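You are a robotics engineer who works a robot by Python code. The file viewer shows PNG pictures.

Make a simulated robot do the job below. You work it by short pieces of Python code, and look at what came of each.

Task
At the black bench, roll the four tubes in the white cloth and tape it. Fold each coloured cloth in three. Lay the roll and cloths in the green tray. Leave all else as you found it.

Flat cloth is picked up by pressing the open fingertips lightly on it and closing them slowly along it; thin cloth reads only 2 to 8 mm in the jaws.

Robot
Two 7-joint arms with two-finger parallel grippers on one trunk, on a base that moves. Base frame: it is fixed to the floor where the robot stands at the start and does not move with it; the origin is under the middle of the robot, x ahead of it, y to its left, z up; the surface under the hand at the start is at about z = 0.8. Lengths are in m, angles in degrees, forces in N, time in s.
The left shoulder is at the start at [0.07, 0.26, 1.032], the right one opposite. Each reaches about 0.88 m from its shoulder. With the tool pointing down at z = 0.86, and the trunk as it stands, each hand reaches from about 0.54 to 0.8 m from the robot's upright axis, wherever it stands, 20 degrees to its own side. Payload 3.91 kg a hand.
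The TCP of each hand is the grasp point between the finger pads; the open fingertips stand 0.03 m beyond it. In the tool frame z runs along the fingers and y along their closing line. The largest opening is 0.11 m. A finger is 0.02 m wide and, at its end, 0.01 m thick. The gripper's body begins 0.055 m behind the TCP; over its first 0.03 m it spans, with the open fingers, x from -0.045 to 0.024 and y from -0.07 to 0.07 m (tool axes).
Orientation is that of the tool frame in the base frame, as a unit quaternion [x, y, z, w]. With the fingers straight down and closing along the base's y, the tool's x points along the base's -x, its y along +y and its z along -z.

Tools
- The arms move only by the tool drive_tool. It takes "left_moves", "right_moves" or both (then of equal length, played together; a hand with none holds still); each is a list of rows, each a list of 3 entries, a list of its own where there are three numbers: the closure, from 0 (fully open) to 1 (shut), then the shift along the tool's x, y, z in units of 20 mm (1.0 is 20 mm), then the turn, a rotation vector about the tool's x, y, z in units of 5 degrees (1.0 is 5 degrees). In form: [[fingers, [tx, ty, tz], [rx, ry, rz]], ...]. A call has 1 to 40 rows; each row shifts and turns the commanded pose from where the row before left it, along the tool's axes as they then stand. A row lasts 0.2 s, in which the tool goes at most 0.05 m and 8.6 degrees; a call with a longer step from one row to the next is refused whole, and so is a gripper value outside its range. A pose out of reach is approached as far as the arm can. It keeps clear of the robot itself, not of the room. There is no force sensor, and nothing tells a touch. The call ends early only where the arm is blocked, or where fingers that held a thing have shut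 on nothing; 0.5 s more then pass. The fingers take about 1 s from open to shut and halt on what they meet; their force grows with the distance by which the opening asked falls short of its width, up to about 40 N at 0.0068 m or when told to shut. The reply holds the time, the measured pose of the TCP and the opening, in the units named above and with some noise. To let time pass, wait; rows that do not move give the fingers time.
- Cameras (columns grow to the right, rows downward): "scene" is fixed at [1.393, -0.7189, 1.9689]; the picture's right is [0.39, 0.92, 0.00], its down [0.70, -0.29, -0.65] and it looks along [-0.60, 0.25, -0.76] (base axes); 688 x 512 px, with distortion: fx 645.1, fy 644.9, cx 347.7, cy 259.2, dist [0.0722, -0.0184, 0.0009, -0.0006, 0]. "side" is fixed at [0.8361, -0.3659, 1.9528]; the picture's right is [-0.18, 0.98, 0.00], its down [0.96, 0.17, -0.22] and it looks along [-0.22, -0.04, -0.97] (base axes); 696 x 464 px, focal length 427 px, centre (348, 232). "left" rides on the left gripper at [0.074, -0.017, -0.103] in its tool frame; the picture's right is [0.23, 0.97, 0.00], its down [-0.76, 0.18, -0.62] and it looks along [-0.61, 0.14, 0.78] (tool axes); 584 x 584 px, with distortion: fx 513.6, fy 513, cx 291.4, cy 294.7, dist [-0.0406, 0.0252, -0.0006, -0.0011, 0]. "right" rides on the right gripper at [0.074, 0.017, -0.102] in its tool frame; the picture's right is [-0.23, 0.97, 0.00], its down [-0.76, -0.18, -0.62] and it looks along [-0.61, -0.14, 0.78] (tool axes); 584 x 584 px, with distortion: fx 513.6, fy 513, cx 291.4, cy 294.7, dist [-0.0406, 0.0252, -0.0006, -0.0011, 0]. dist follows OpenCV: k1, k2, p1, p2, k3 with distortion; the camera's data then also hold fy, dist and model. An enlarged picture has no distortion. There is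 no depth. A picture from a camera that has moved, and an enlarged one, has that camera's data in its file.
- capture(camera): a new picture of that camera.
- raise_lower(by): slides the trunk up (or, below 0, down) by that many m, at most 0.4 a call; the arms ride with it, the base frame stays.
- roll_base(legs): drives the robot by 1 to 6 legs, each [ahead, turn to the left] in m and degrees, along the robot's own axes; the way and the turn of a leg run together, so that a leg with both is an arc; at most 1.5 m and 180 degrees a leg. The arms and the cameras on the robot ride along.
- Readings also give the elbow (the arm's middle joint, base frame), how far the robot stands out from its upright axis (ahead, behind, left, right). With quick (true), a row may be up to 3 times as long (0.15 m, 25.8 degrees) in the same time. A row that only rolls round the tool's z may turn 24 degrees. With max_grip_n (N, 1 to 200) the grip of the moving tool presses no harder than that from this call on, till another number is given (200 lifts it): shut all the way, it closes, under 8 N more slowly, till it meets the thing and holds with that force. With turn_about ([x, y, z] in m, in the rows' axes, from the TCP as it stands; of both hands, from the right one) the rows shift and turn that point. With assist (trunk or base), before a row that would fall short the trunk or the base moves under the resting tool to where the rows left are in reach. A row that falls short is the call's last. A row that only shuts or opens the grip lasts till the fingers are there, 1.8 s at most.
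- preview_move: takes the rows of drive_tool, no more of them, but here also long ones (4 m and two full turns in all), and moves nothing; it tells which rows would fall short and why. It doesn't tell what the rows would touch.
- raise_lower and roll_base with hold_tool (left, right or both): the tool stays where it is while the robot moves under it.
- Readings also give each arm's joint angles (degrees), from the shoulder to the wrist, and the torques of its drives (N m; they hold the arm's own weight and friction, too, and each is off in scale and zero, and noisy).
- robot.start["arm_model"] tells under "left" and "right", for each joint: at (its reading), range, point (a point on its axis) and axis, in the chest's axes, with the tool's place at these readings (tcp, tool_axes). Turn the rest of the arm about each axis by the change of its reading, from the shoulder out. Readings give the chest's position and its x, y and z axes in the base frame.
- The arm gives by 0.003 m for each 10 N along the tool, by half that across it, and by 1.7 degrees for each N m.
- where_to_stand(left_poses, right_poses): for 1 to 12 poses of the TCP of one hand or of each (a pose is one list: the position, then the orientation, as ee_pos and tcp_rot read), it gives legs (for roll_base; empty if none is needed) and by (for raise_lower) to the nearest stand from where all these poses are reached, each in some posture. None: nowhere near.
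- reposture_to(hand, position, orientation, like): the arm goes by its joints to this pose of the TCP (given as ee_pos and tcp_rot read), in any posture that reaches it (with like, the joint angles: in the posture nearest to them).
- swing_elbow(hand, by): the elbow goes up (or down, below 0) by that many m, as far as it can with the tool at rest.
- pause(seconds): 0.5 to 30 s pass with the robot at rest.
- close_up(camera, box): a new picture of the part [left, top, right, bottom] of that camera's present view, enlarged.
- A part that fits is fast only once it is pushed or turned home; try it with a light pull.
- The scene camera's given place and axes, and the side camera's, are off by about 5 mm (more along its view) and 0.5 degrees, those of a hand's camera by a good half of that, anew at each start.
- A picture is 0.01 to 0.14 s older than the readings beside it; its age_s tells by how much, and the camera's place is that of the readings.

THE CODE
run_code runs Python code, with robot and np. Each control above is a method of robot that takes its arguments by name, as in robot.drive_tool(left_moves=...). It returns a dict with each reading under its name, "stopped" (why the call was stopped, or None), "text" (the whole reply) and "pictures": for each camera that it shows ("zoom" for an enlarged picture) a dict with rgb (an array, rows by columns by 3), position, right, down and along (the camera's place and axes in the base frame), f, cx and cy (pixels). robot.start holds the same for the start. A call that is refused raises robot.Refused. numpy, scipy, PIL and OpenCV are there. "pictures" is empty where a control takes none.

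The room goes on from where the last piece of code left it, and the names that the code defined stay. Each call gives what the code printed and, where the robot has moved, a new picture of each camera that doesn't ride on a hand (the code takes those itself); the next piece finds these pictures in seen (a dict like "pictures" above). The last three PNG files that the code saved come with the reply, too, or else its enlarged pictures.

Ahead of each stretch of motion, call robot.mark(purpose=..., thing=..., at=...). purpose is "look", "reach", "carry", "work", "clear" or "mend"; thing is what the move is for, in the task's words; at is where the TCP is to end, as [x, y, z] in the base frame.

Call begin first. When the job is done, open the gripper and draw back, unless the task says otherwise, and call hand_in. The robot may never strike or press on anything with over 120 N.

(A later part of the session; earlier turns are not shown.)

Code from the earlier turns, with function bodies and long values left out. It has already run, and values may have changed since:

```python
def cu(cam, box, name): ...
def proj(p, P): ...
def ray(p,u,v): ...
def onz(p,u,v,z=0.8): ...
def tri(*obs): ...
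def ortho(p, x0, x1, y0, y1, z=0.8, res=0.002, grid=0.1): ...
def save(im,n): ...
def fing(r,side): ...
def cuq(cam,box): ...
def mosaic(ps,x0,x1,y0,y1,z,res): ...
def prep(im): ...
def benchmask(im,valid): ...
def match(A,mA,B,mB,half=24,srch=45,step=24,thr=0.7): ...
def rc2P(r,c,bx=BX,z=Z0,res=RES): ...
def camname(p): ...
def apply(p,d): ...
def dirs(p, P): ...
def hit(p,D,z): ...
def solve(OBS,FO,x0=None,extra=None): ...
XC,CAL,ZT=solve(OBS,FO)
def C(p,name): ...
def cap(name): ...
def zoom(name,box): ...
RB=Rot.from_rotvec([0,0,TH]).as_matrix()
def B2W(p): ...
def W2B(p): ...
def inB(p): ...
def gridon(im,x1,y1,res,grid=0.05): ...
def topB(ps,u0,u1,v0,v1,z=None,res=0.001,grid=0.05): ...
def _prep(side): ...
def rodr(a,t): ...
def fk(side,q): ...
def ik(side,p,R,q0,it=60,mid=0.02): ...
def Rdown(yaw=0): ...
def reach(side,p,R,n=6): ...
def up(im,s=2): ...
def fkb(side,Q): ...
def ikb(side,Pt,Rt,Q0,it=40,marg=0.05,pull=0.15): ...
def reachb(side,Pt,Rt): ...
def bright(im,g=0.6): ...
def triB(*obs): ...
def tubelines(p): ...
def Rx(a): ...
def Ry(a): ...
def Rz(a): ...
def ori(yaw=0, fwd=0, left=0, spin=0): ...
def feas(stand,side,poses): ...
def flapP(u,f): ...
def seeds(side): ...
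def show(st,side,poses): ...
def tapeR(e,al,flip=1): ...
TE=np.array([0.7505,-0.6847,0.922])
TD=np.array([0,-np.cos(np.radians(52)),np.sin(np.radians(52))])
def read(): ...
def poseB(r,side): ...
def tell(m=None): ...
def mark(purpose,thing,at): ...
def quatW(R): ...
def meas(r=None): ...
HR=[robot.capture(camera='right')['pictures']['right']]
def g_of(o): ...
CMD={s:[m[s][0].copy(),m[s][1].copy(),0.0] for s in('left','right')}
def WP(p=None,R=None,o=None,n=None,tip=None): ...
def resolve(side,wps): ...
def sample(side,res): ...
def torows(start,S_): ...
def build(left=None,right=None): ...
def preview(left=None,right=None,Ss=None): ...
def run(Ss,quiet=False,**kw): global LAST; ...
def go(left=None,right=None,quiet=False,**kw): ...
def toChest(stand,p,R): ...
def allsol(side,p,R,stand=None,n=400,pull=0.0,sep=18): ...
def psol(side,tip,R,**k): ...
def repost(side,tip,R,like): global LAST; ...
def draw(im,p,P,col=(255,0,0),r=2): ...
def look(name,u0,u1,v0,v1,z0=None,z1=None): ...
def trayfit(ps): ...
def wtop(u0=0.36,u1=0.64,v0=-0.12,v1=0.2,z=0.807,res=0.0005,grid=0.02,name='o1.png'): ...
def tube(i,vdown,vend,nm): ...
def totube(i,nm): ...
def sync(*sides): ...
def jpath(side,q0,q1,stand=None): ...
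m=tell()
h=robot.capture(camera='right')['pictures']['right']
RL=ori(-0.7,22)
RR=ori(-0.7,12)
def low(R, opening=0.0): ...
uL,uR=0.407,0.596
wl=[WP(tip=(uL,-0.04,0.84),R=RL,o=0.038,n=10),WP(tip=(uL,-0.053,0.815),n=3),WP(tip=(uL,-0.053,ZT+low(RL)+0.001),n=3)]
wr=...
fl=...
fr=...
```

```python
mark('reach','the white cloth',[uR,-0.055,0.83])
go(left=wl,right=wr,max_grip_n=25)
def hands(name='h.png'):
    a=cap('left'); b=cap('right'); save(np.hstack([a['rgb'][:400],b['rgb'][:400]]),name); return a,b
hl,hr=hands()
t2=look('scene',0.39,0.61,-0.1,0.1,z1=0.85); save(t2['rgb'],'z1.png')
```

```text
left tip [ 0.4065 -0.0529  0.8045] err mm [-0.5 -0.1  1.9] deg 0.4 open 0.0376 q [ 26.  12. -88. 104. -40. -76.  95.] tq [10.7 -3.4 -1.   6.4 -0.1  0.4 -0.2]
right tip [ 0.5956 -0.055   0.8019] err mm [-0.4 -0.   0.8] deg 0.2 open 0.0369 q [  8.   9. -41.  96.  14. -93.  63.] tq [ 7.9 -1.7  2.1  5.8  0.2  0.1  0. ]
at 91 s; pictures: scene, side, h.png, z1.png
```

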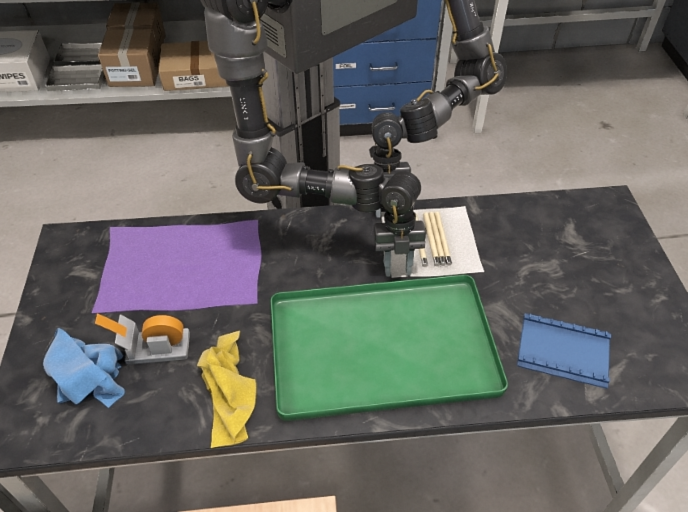

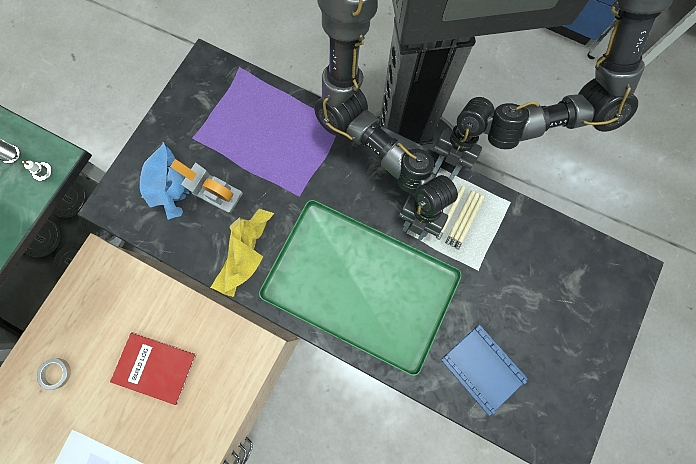

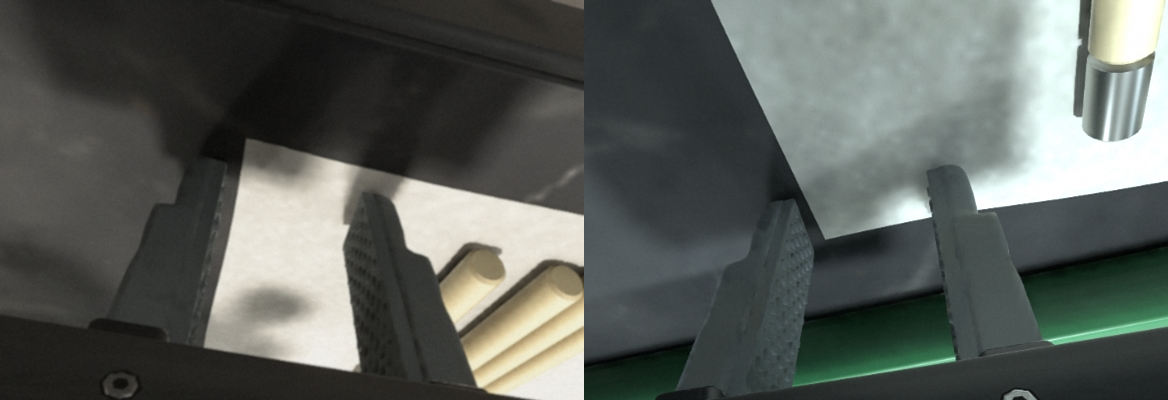

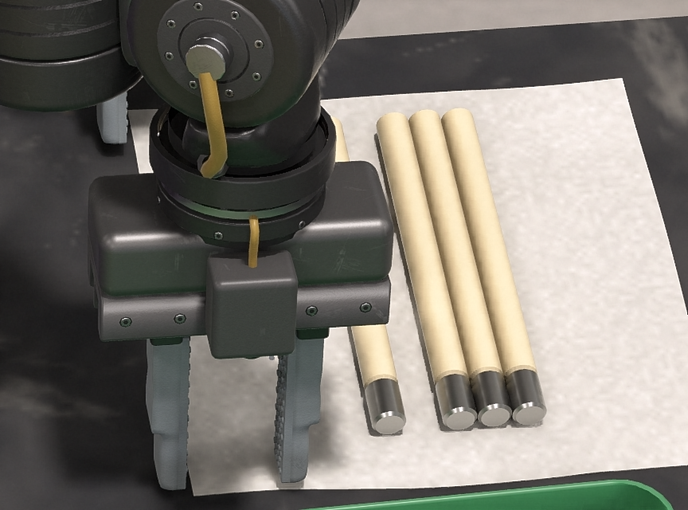

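```python
def tipof(s): return CMD[s][0]+0.03*CMD[s][1][:,2]
mark('work','the white cloth',[uR,-0.037,0.83])
go(left=[WP(tip=tipof('left')+[0,0,-0.0008],n=1)],right=[WP(tip=tipof('right')+[0,0,-0.0014],n=1)])
def exact(s):
    p=robot.capture(camera=s)['pictures'][s]; R=np.stack([p['right'],p['down'],p['along']],1)
    return W2B(p['position']),RB.T@R
print(exact('left')[0],W2B(hl['position']),exact('right')[0],W2B(hr['position']))
print(W2B(cap('left')['position'])-W2B(hl['position']),W2B(cap('right')['position'])-W2B(hr['position']))
```

```text
left tip [ 0.4066 -0.053   0.8044] err mm [-0.4 -0.2  2.6] deg 0.4 open 0.0376 q [ 26.  12. -88. 104. -40. -76.  95.] tq [10.3 -3.8 -0.6  6.2 -0.2  0.3 -0.3]
right tip [ 0.5957 -0.0548  0.8017] err mm [-0.3  0.1  2. ] deg 0.2 open 0.0369 q [  8.   9. -41.  96.  14. -93.  63.] tq [ 6.8 -1.7  1.1  4.8  0.2  0.2 -0.1]
[ 0.2881 -0.07    0.8995] [ 0.2883 -0.0674  0.9012] [ 0.496  -0.0372  0.9161] [ 0.4963 -0.0337  0.9168]
[ 0.0001 -0.0002  0.0001] [ 0.0001  0.     -0.0001]
at 91 s; pictures: scene, side
```

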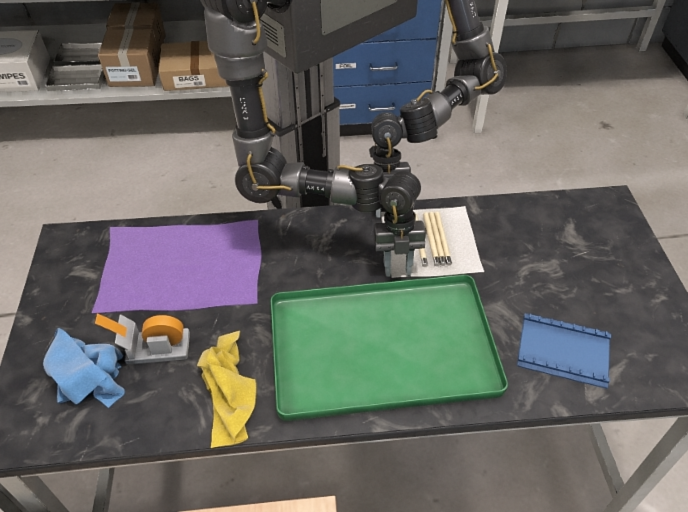

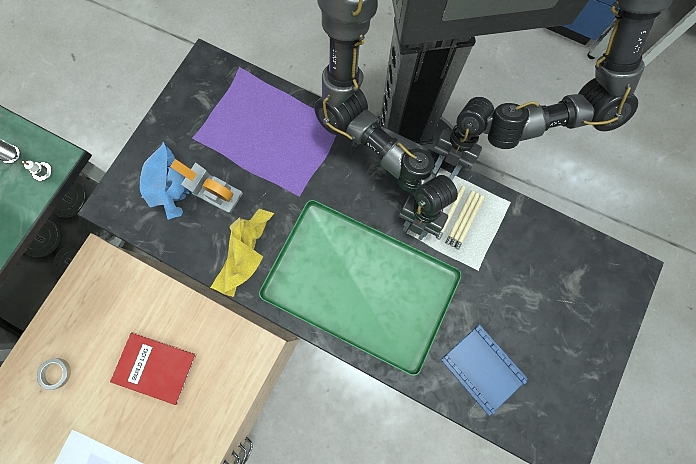

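```python
def lin(side,dp,o1,n):
    p,R,g=CMD[side]; g1=g_of(o1); return [(p+np.array(dp)*(k+1)/n,R,g+(g1-g)*(k+1)/n) for k in range(n)]
Ss={s:lin(s,[0,0.0165,0.0003],0.0,8) for s in('left','right')}
for s in Ss: Ss[s]+= [Ss[s][-1]]*2
run(Ss,max_grip_n=25)
hl,hr=hands()
t2=look('scene',0.39,0.61,-0.1,0.1,z1=0.85); save(t2['rgb'],'z1.png')
```

```text
left tip [ 0.4067 -0.0374  0.8045] err mm [-0.4 -0.8  2.4] deg 0.4 open 0.0019 q [ 27.  15. -87. 105. -40. -74.  95.] tq [12.3 -0.5 -0.8  4.8 -0.2 -0.2 -0.3]
right tip [ 0.5954 -0.0386  0.802 ] err mm [-0.6 -0.   1.9] deg 0.2 open 0.0019 q [ 10.   8. -42.  93.  14. -93.  64.] tq [ 8.3 -1.4  2.2  4.5  0.2  0.2 -0.2]
at 94 s; pictures: scene, side, h.png, z1.png
```

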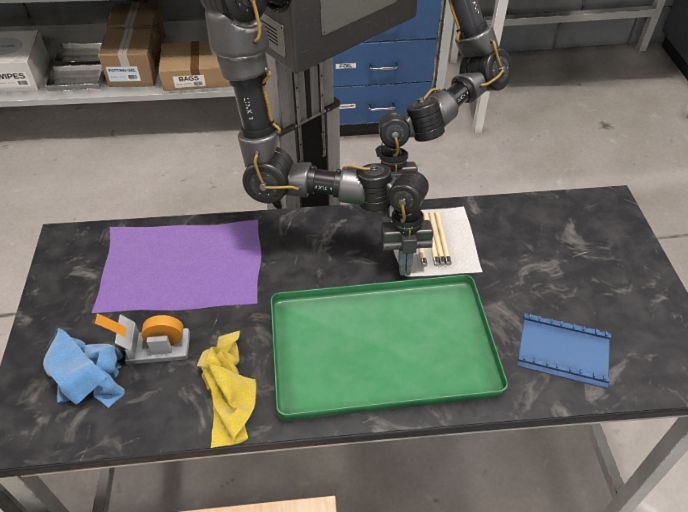

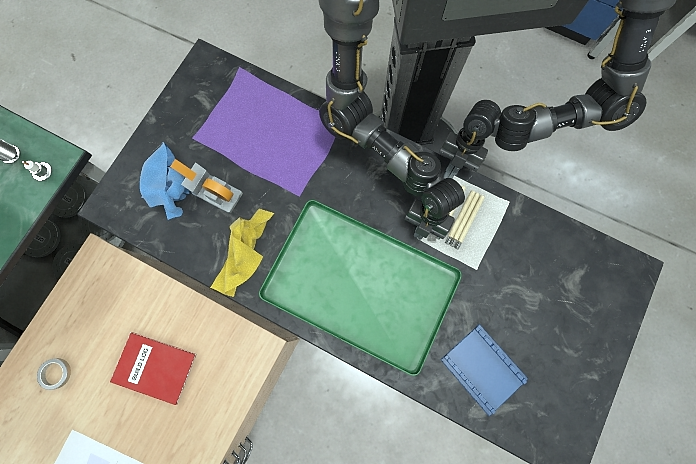

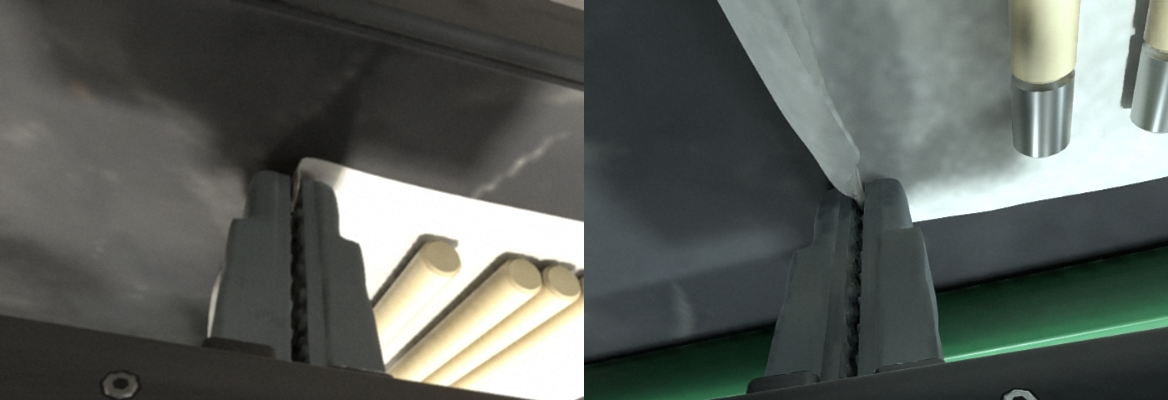

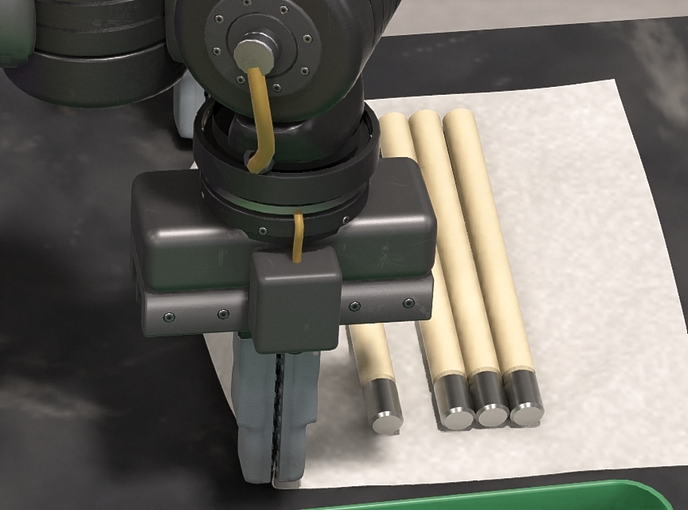

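```python
mark('work','the white cloth',[uR,0.05,0.865])
def both(wps,**kw):
    # wps: (v, z, lean, opening, n) for both hands at their own u
    return go(left=[WP(tip=(uL,v+0.001,z+0.002),R=ori(-0.7,22,t),o=o,n=n) for v,z,t,o,n in wps],right=[WP(tip=(uR,v-0.001,z),R=ori(-0.7,12,t),o=o,n=n) for v,z,t,o,n in wps],**kw)
both([(-0.03,0.822,-2,None,3),(0.008,0.847,-8,None,4),(0.05,0.838,-16,None,5)])
hl,hr=hands()
t2=look('scene',0.39,0.61,-0.04,0.16,z1=0.85); save(t2['rgb'],'z1.png')
t3=look('side',0.37,0.63,-0.04,0.16,z1=0.85); save(t3['rgb'],'z2.png')
```

```text
left tip [0.4066 0.0517 0.8396] err mm [-0.4  0.7 -0.4] deg 0.1 open 0.0019 q [ 18.  26. -54. 111. -63. -50.  92.] tq [13.1  1.1  0.3  7.8  0.4  0.3 -0.3]
right tip [0.5964 0.0497 0.8378] err mm [ 0.4  0.6 -0.2] deg 0.3 open 0.0019 q [  28.   -6.  -49.   68.   12. -106.   68.] tq [15.2 -6.1  2.3  6.4  0.3 -0.1 -0.1]
at 97 s; pictures: scene, side, h.png, z1.png, z2.png
```

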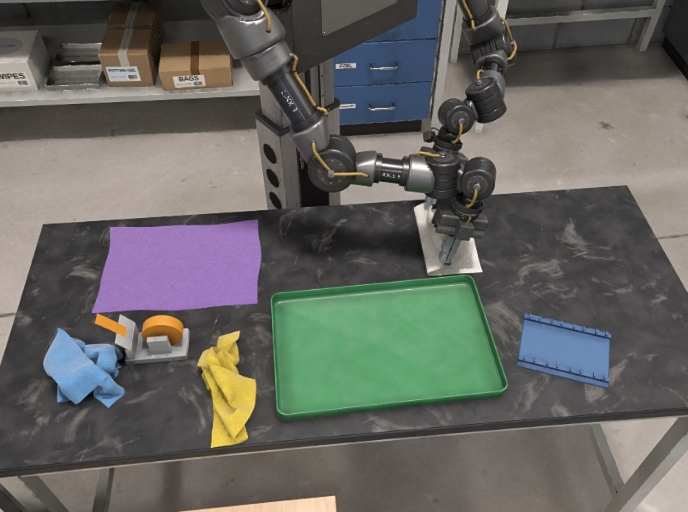

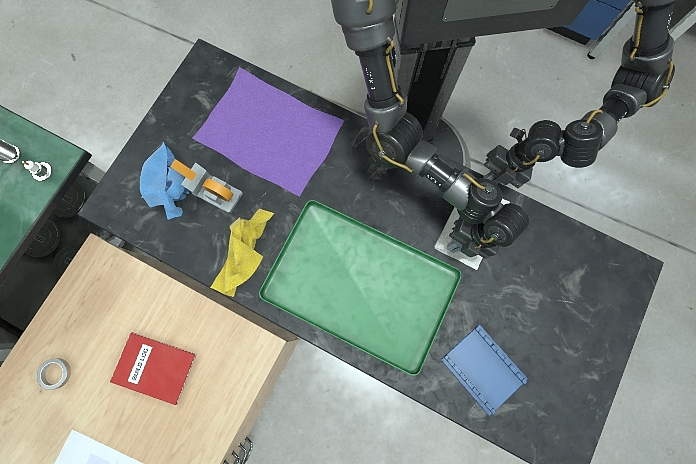

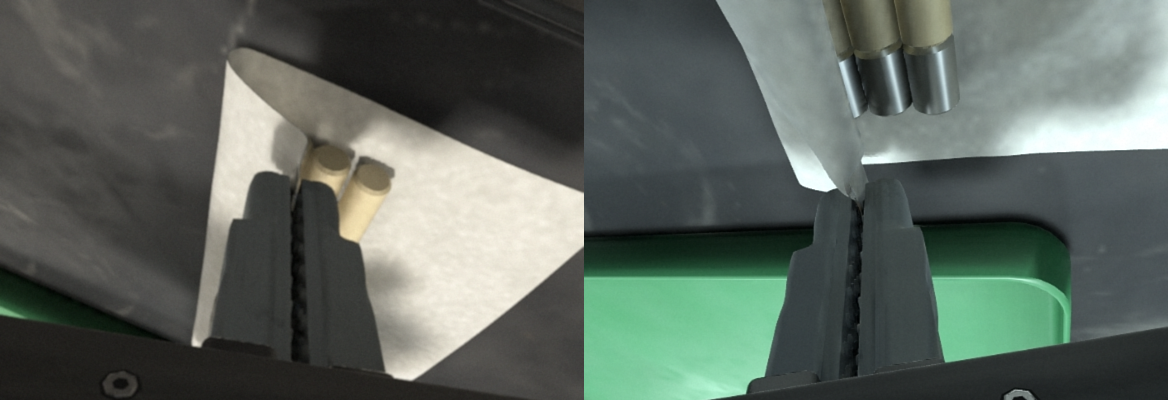

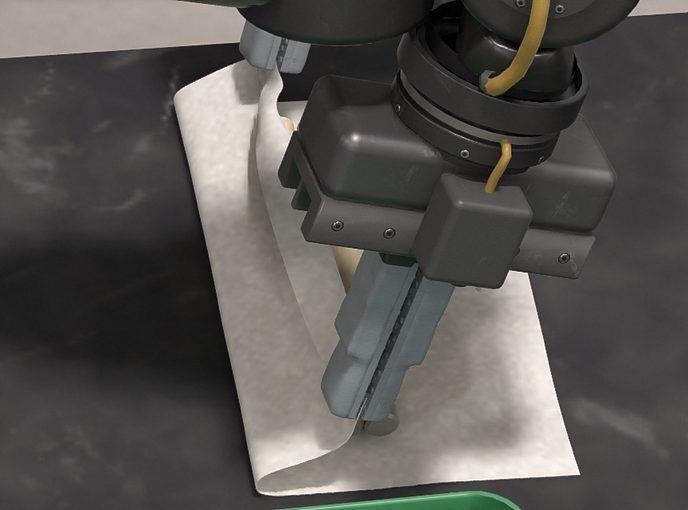

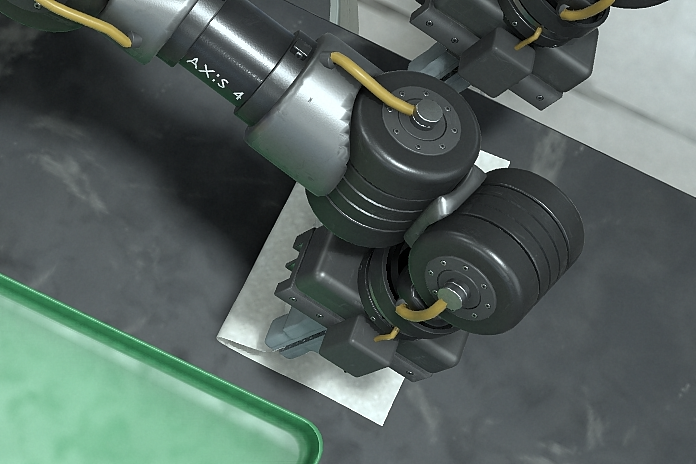

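```python
def onzB(p,u,v,z=0.80): return W2B(onz(p,u,v,z))
print('fold far',triB((t2,256,488),(t3,218,339)),'fold near',triB((t2,175,98),(hl,228,56)))
print('left corners',onzB(t2,580,474),onzB(t3,384,426),onzB(t3,510,162))
print('tube ends R cam',[onzB(hr,u-584,v,0.8075).round(4) for u,v in((936,103),(886,106),(845,110))])
print('tube ends L cam',[onzB(hl,u,v,0.8075).round(4) for u,v in((375,177),(333,159))])
```

```text
fold far (array([0.6072, 0.0143, 0.8031]), [0.0008, 0.0008]) fold near (array([0.3908, 0.0167, 0.8058]), [0.0003, 0.0003])
left corners [0.6097 0.1436 0.8   ] [0.6085 0.145  0.8   ] [0.3892 0.1475 0.8   ]
tube ends R cam [array([0.5803, 0.0684, 0.8075]), array([0.5799, 0.0531, 0.8075]), array([0.58  , 0.0396, 0.8075])]
tube ends L cam [array([0.4108, 0.0737, 0.8075]), array([0.4109, 0.0583, 0.8075])]
at 97 s; pictures: none, as the robot has not moved
```

```python
mark('work','the white cloth',[uR,0.08,0.85])
both([(0.070,0.8235,-22,None,4)])
mark('clear','the white cloth',[uR,0.09,0.875])
both([(0.072,0.8245,-22,0.02,3),(0.082,0.848,-12,0.028,4)])
hl,hr=hands()
t2=look('scene',0.39,0.61,-0.02,0.16,z1=0.85); save(t2['rgb'],'z1.png')
```

```text
left tip [0.4066 0.0719 0.8255] err mm [-0.4  0.8  0. ] deg 0.2 open 0.0019 q [ 17.  29. -51. 106. -59. -39.  86.] tq [13.5  1.6  0.5  7.4  0.2  0.4 -0.2]
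right tip [0.5962 0.0693 0.823 ] err mm [ 0.1  0.2 -0.5] deg 0.2 open 0.0019 q [  34.  -13.  -44.   50.   -7. -102.   83.] tq [16.8 -7.5  2.3  7.2  0.3 -0.3 -0. ]
left tip [0.4069 0.0832 0.8502] err mm [-0.2  0.1  0.2] deg 0.3 open 0.0285 q [ 21.  28. -54. 113. -67. -52.  96.] tq [14.2  1.8  1.   7.   0.4  0.3 -0.4]
right tip [0.5965 0.0811 0.8476] err mm [ 0.4  0.2 -0.4] deg 0.2 open 0.0262 q [  32.  -12.  -30.   58.  -50. -103.  116.] tq [16.7 -6.9  0.5  5.7  0.3 -0.1 -0. ]
at 107 s; pictures: scene, side, h.png, z1.png
```

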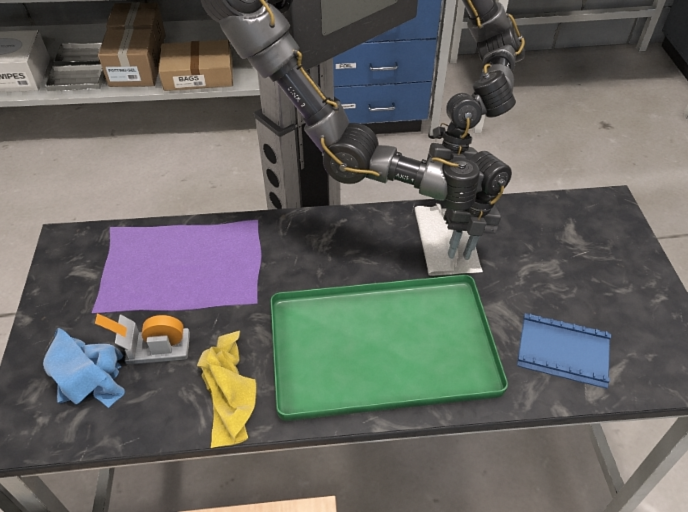

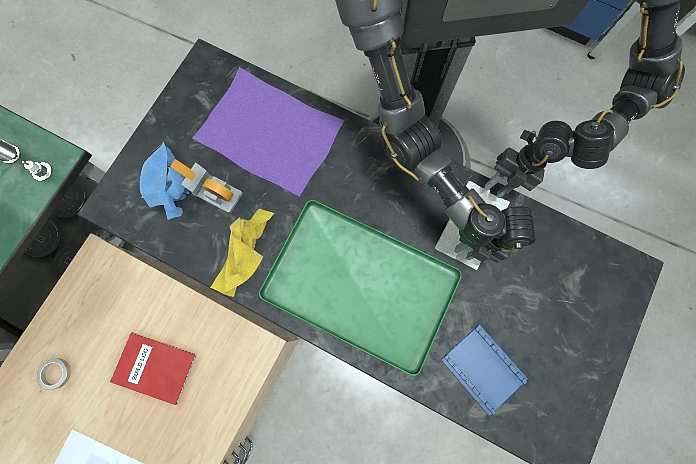

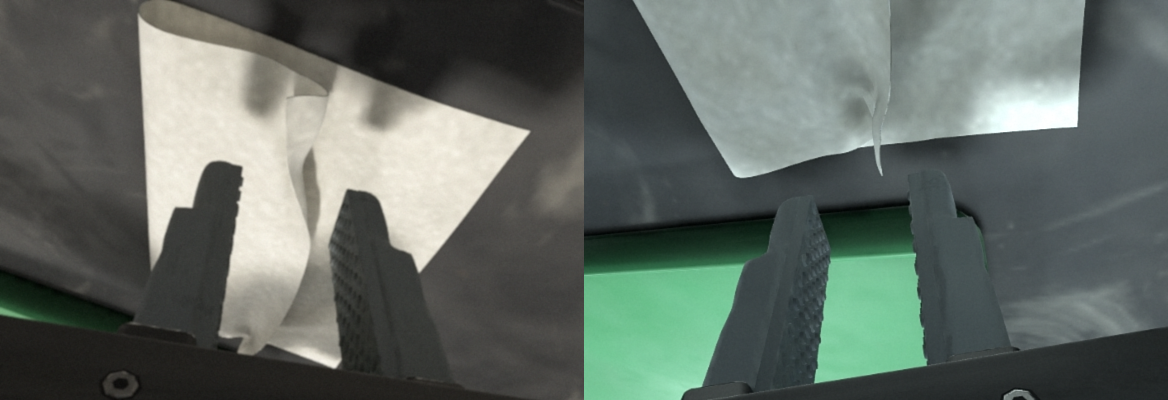

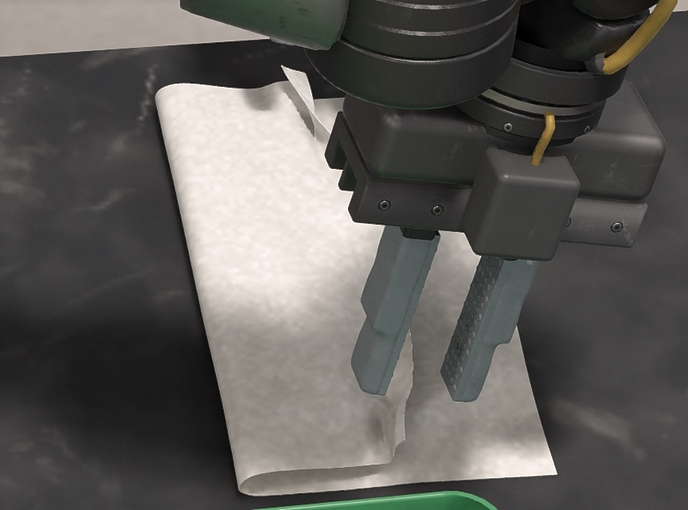

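```python
print('near corner',triB((hl,287,98),(t2,281,66)),triB((hl,327,97),(t2,305,73)))
print('far corner',triB((hr,881-584,175),(t2,405,440)))
print('fold near',triB((hl,139,14),(t2,156,93)),'fold far',triB((hr,735-584,177),(t2,240,482)))
print('left corners',onzB(hl,529,130),onzB(hr,1077-584,127),onzB(t2,556,474))
a=zoom('left',[120,0,400,200]); b=zoom('left',[200,130,420,380]); 
save(a['rgb'],'z1.png'); save(b['rgb'],'z2.png')
for z in (0.80,0.817): print(z,[onzB(hl,u,v,z).round(4) for u,v in((290,170),(303,220),(309,245),(300,285),(280,325))])
```

```text
near corner (array([0.3922, 0.0718, 0.8212]), [0.0007, 0.0007]) (array([0.3915, 0.083 , 0.8153]), [0.0006, 0.0006])
far corner (array([0.6035, 0.0804, 0.821 ]), [0.0007, 0.0007])
fold near (array([0.3917, 0.0189, 0.8091]), [0.0009, 0.0009]) fold far (array([0.6083, 0.0162, 0.8078]), [0.0004, 0.0004])
left corners [0.3878 0.1476 0.8   ] [0.6068 0.1437 0.8   ] [0.6097 0.1434 0.8   ]
0.8 [array([0.443 , 0.0776, 0.8   ]), array([0.4701, 0.0895, 0.8   ]), array([0.4862, 0.0963, 0.8   ]), array([0.5228, 0.1   , 0.8   ]), array([0.5751, 0.0985, 0.8   ])]
0.817 [array([0.4252, 0.079 , 0.817 ]), array([0.4492, 0.0895, 0.817 ]), array([0.4634, 0.0955, 0.817 ]), array([0.4957, 0.0988, 0.817 ]), array([0.542 , 0.0975, 0.817 ])]
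at 107 s; pictures: z1.png, z2.png
```

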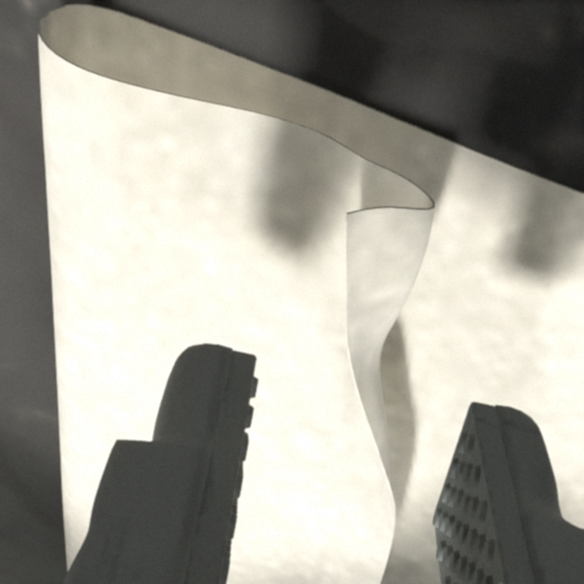

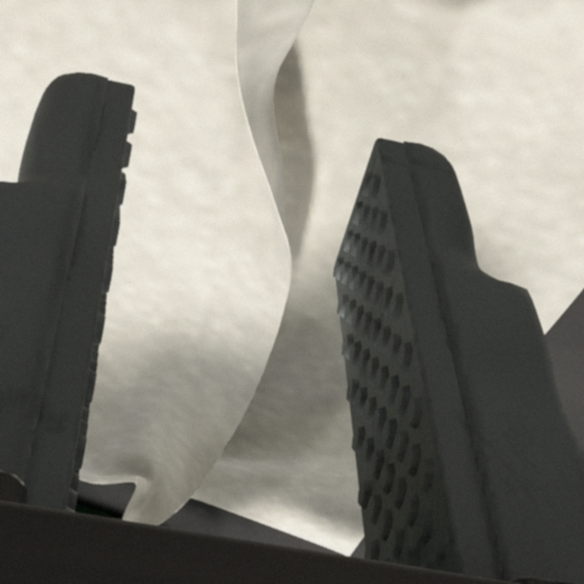

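```python
mark('reach','the white cloth',[uR,0.13,0.83])
wl=[WP(tip=(uL,0.131,0.826),R=RL,o=0.031,n=4),WP(tip=(uL,0.134,0.8028),n=4)]
wr=[WP(tip=(uR,0.127,0.824),R=RR,o=0.031,n=4),WP(tip=(uR,0.130,0.8001),n=4)]
fl=[WP(tip=(uL,0.12,0.802),n=2),WP(tip=(uL,0.09,0.845),R=ori(-0.7,22,8),n=4),WP(tip=(uL,0.05,0.828),R=ori(-0.7,22,20),n=5)]
fr=[WP(tip=(uR,0.117,0.802),n=2),WP(tip=(uR,0.09,0.845),R=ori(-0.7,12,8),n=4),WP(tip=(uR,0.05,0.828),R=ori(-0.7,12,20),n=5)]
r=preview(left=wl+fl,right=wr+fr)
if 'every row' in r['text']:
    go(left=wl,right=wr)
    hl2,hr2=hands()
    t2=look('scene',0.39,0.61,-0.0,0.16,z1=0.85); save(t2['rgb'],'z1.png')
```

```text
preview 19 rows: every row is in reach
left tip [0.4067 0.1344 0.8046] err mm [-0.3  0.4  1.8] deg 0.1 open 0.0315 q [ 19.  30. -59. 106. -47. -59.  74.] tq [11.9  3.1 -0.4  5.8 -0.2  0.2 -0.3]
right tip [0.5967 0.1303 0.8018] err mm [0.7 0.4 1.7] deg 0.2 open 0.0293 q [ 37. -10. -45.  49. -38. -78. 117.] tq [16.3 -6.6  1.9  4.5  0.2  0.2 -0. ]
at 109 s; pictures: scene, side, h.png, z1.png
```

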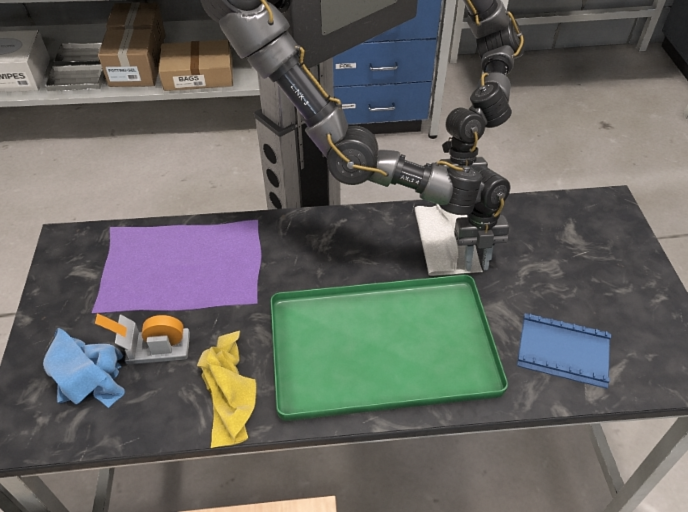

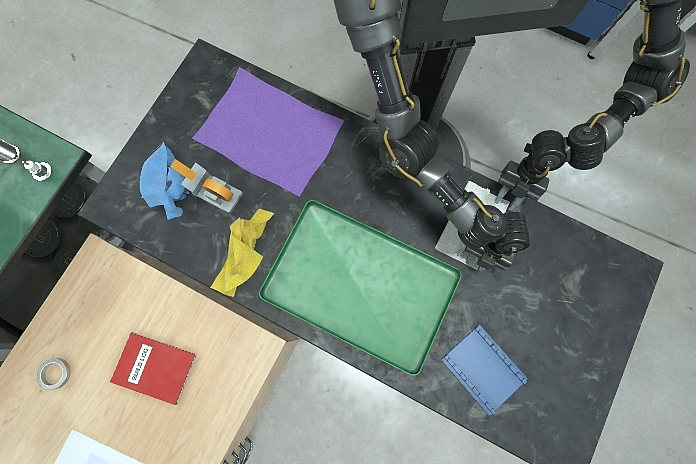

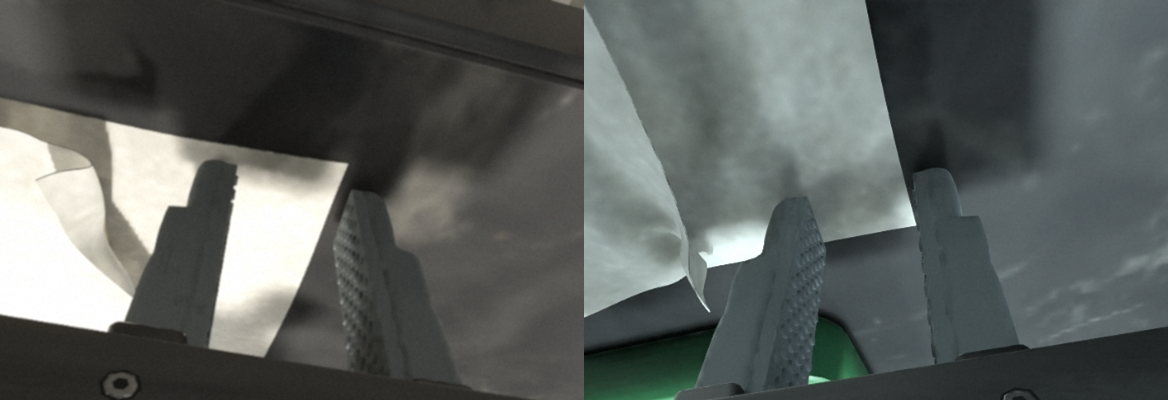

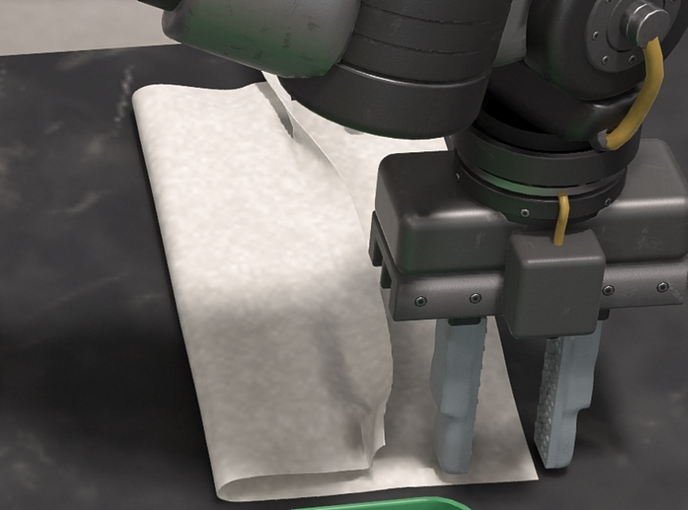

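```python
def curve3(pa,A,pb,Bs):
    A=np.array(A,float); t=np.linspace(0,len(A)-1,200); AA=np.stack([np.interp(t,range(len(A)),A[:,k]) for k in(0,1)],1)
    for b in Bs:
        best=min((tri((pa,*a),(pb,*b)) for a in AA),key=lambda x:x[1][0]); print(b,W2B(best[0]),best[1])
curve3(hl,[(287,98),(287,150),(290,170),(303,220),(309,245),(306,265),(300,285),(280,325),(262,347)],t2,[(300,130),(335,168),(356,218),(370,270),(385,325),(392,370)])
curve3(hl,[(287,98),(287,150),(290,170),(303,220),(309,245),(306,265),(300,285),(280,325),(262,347)],hl2,[(50,205),(75,245),(110,275),(130,292)])
```

```text
(300, 130) [0.4287 0.0817 0.8189] [0.0001, 0.0001]
(335, 168) [0.4522 0.0919 0.8191] [0.0, 0.0]
(356, 218) [0.4758 0.0967 0.8133] [0.0, 0.0]
(370, 270) [0.499  0.0987 0.8065] [0.0, 0.0]
(385, 325) [0.5271 0.0994 0.8039] [0.0, 0.0]
(392, 370) [0.5437 0.0999 0.7951] [0.0, 0.0]
(50, 205) [0.4003 0.0745 0.8226] [0.0, 0.0]
(75, 245) [0.4154 0.0787 0.8238] [0.0, 0.0]
(110, 275) [0.4355 0.0853 0.8203] [0.0, 0.0]
(130, 292) [0.4493 0.09   0.8179] [0.0, 0.0]
at 109 s; pictures: none, as the robot has not moved
```

```python
mark('work','the white cloth',[uR,0.05,0.855])
Ss={s:lin(s,[0,-0.0135,0.0],0.0,7) for s in('left','right')}
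for s in Ss: Ss[s]+= [Ss[s][-1]]*2
run(Ss,max_grip_n=15)
mm=meas()
if min(mm['left'][2],mm['right'][2])>0.001:
    both([(0.112,0.815,2,None,3),(0.088,0.831,9,None,4),(0.056,0.828,18,None,5)])
hl,hr=hands()
t2=look('scene',0.39,0.61,-0.02,0.14,z1=0.85); save(t2['rgb'],'z1.png')
```

```text
left tip [0.4064 0.121  0.8045] err mm [-0.5  0.6  1.7] deg 0.3 open 0.0019 q [ 19.  29. -59. 106. -47. -61.  75.] tq [12.3  2.5  0.3  5.4 -0.2  0.  -0.3]
right tip [0.5962 0.1173 0.8019] err mm [0.1 0.6 1.8] deg 0.4 open 0.0019 q [ 34.  -8. -44.  54. -39. -80. 118.] tq [15.2 -4.6  1.9  4.3  0.2 -0.2 -0. ]
left tip [0.4072 0.0576 0.8297] err mm [ 0.1  0.4 -0.4] deg 0.3 open 0.0019 q [ 22.  17. -75. 109. -53. -92.  88.] tq [12.4 -2.6  0.4  7.3  0.  -0.2 -0.4]
right tip [0.5971 0.0558 0.8272] err mm [ 1.1  0.9 -0.8] deg 0.1 open 0.0019 q [ 20.   8. -40.  88. -46. -74. 124.] tq [12.7 -1.1  3.7  6.2  0.5  0.1  0. ]
at 114 s; pictures: scene, side, h.png, z1.png
```

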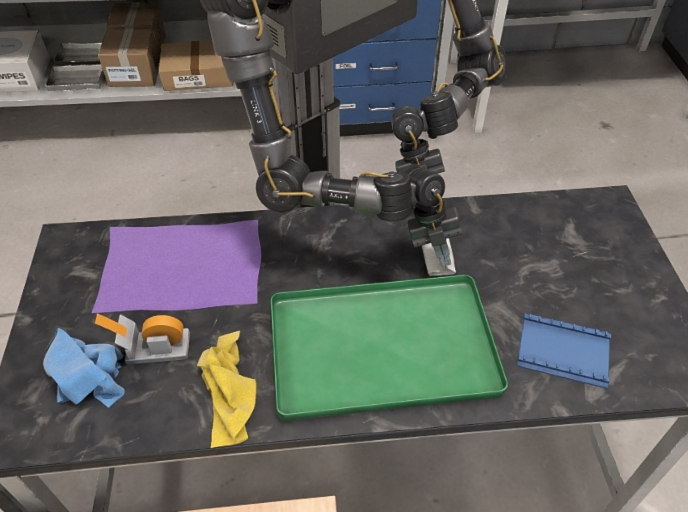

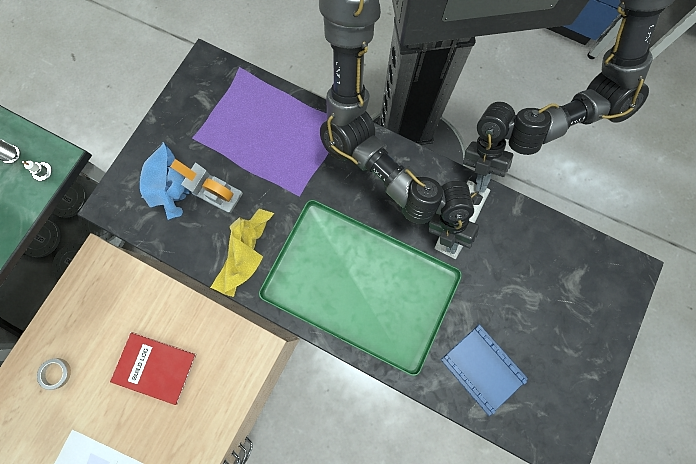

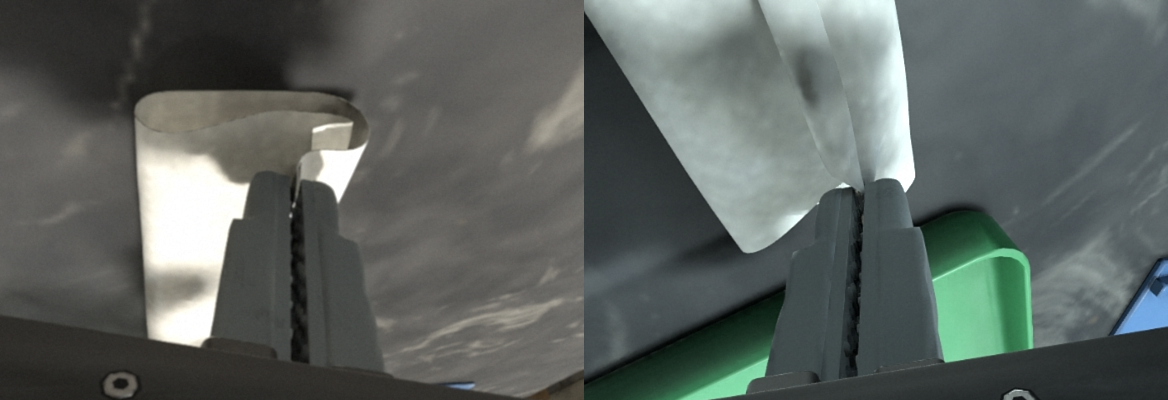

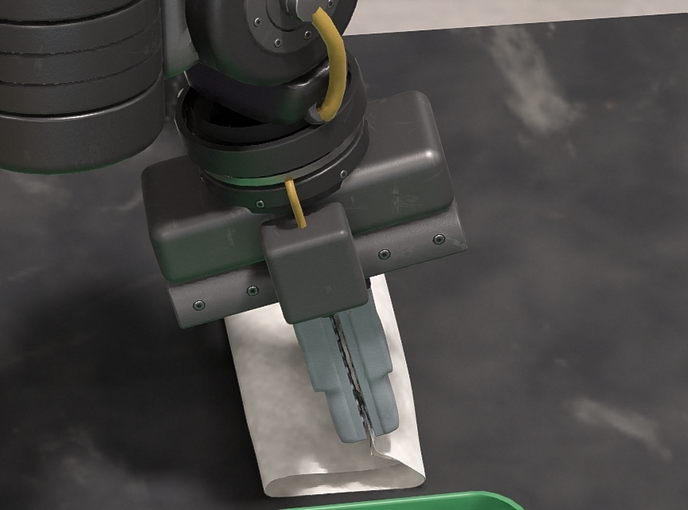

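```python
print('near', [onzB(hl,u,v,0.809).round(4) for u,v in((135,117),(369,125))])
print('far', [onzB(t2,u,v,0.809).round(4) for u,v in((265,485),(425,478))],[onzB(hr,u-584,v,0.809).round(4) for u,v in((742,250),(914,175))])
a=zoom('left',[110,60,400,240]); save(a['rgb'],'z1.png')
```

```text
near [array([0.3905, 0.0181, 0.809 ]), array([0.3947, 0.0875, 0.809 ])]
far [array([0.6105, 0.0147, 0.809 ]), array([0.6129, 0.0781, 0.809 ])] [array([0.6054, 0.0157, 0.809 ]), array([0.6056, 0.0777, 0.809 ])]
at 114 s; pictures: z1.png
```

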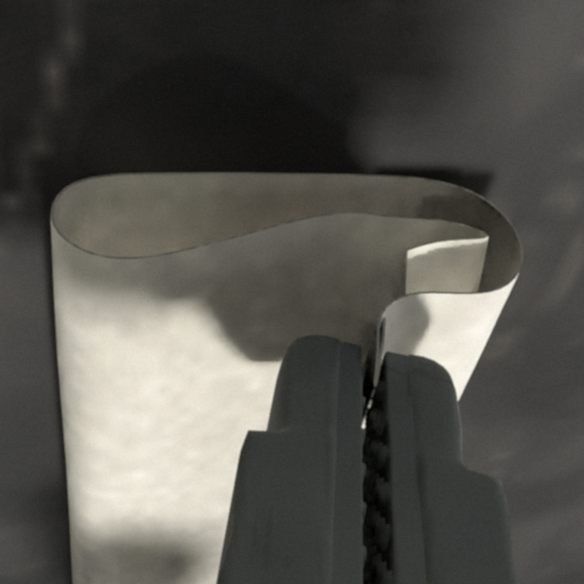

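```python
mark('work','the white cloth',[uR,0.052,0.853])
go(left=[WP(tip=(uL,0.047,0.8265),R=ori(-0.7,22,16),n=3)],right=[WP(tip=(uR,0.052,0.8245),R=ori(-0.7,12,16),n=3)],quiet=True)
mark('clear','the white cloth',[uR,0.0,0.885])
wl=[WP(o=0.013,n=2),WP(tip=(uL+0.004,0.032,0.8235),R=ori(-0.7,22,5),n=3),WP(tip=(uL+0.004,0.014,0.8235),R=ori(-0.7,22,0),n=3),WP(tip=(uL,0.008,0.852),n=3)]
wr=[WP(o=0.013,n=2),WP(tip=(uR-0.004,0.037,0.822),R=ori(-0.7,12,5),n=3),WP(tip=(uR-0.004,0.014,0.8215),R=ori(-0.7,12,0),n=3),WP(tip=(uR,-0.005,0.855),n=3)]
r=preview(left=wl,right=wr)
if 'every row' in r['text']: go(left=wl,right=wr)
hl,hr=hands()
t2=look('scene',0.39,0.61,-0.02,0.14,z1=0.85); save(t2['rgb'],'z1.png')
```

```text
preview 11 rows: every row is in reach
left tip [0.4071 0.0086 0.8515] err mm [ 0.2  0.7 -0.5] deg 0.4 open 0.0129 q [  2.   6. -37. 113. -78. -85.  81.] tq [ 8.8 -4.9 -2.6  8.   0.2  0.1 -0.3]
right tip [ 0.5965 -0.0049  0.8546] err mm [ 0.5 -0.  -0.4] deg 0.3 open 0.0125 q [  12.   -7.  -13.   92.  -60. -105.  109.] tq [11.9 -4.4 -0.9  5.5  0.4 -0.  -0.1]
at 118 s; pictures: scene, side, h.png, z1.png
```

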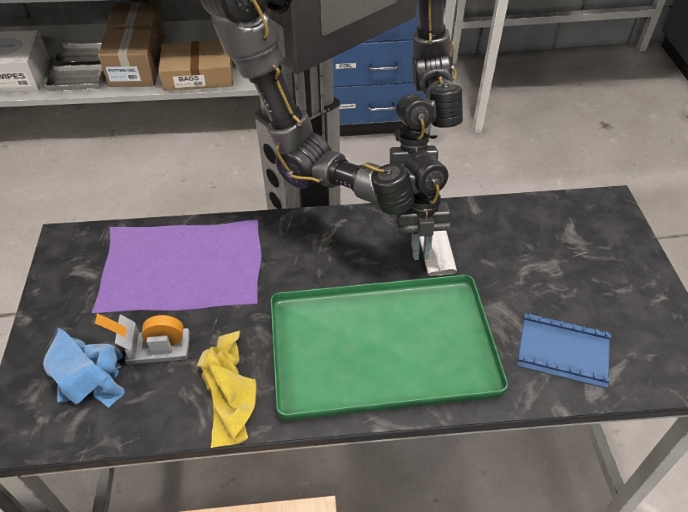

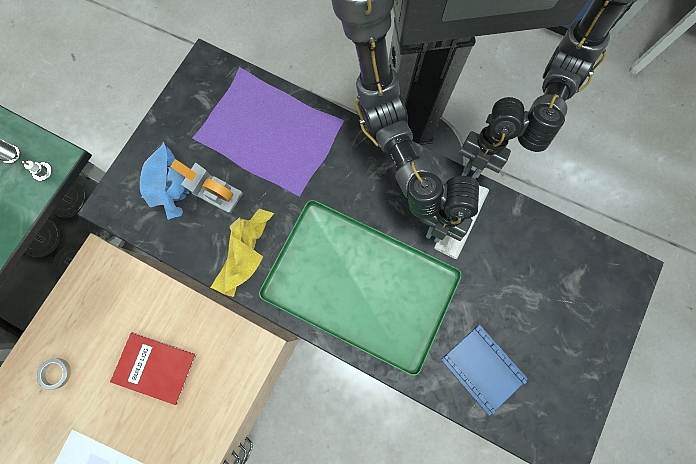

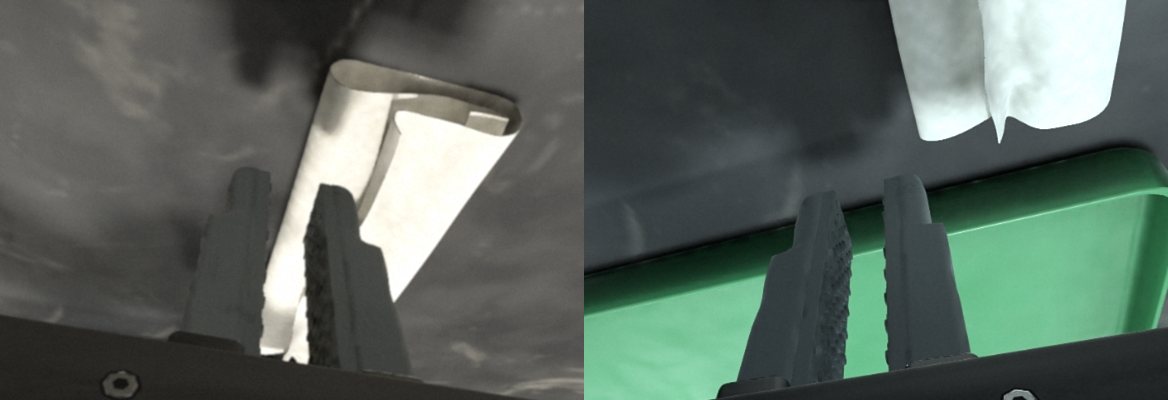

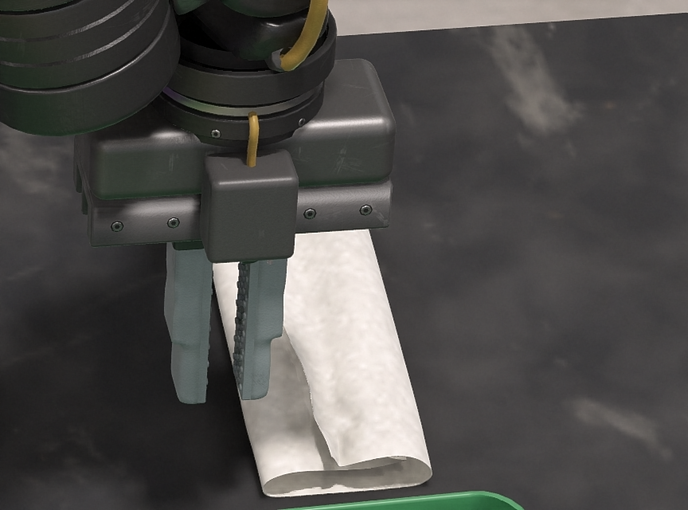

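```python
RTP=ori(0,0,38)
pre=TE+0.03*TD
wr=[WP(tip=(0.63,-0.10,0.93),R=ori(0,12,5),o=0.03,n=5),WP(tip=(0.72,-0.55,1.0),R=ori(0,6,25),n=12),WP(tip=(0.7505,-0.70,0.985),R=RTP,n=6),WP(tip=pre,n=3)]
wl=[WP(tip=(0.43,0.05,0.865),R=ori(-0.7,25,-5),o=0.0,n=5),WP(tip=(0.46,0.09,0.87),R=ori(-0.7,28,-15),n=12),WP(n=6),WP(n=3)]
r=preview(left=wl,right=wr)
r=preview(right=wr+[WP(tip=TE-0.015*TD),WP(tip=TE+[0,0.02,0.08]),WP(tip=(0.6,-0.2,0.98),R=ori(0,0,50)),WP(tip=(0.497,0.02,0.86),R=ori(0,0,55))])
```

```text
preview 26 rows: left hand would fall short: row 6, 7, 8, 9, 10, 11, 12, 13, 14 (row 6: the arm would meet the robot's body; short by 0.006 m and 1.0 degrees; another posture of the arm reaches the last pose; with assist the robot looks for a place from which the rows are in reach)
right hand would fall short: row 10, 11, 12, 13, 14, 15, 16, 17, 18, 19, 20, 21, 22, 23, 24, 25, 26 (row 10: joint 5, 6 at its end (1 is at the shoulder); short by 0.022 m and 1.0 degrees; another posture of the arm reaches the last pose; with assist the robot looks for a place from which the rows are in reach)
preview 59 rows: right hand would fall short: row 7, 8, 9, 10, 11, 12, 13, 14, 15, 16, 17, 18, 19, 20, 21, 22, 23, 24, 25, 26, 27, 28, 29, 30, 31, 32, 33, 34, 35, 36, 37, 38, 39, 40 (row 7: joint 5, 6 at its end (1 is at the shoulder); short by 0.022 m and 1.0 degrees; another posture of the arm reaches the last pose; with assist the robot looks for a place from which the rows are in reach)
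at 118 s; pictures: scene, side
```

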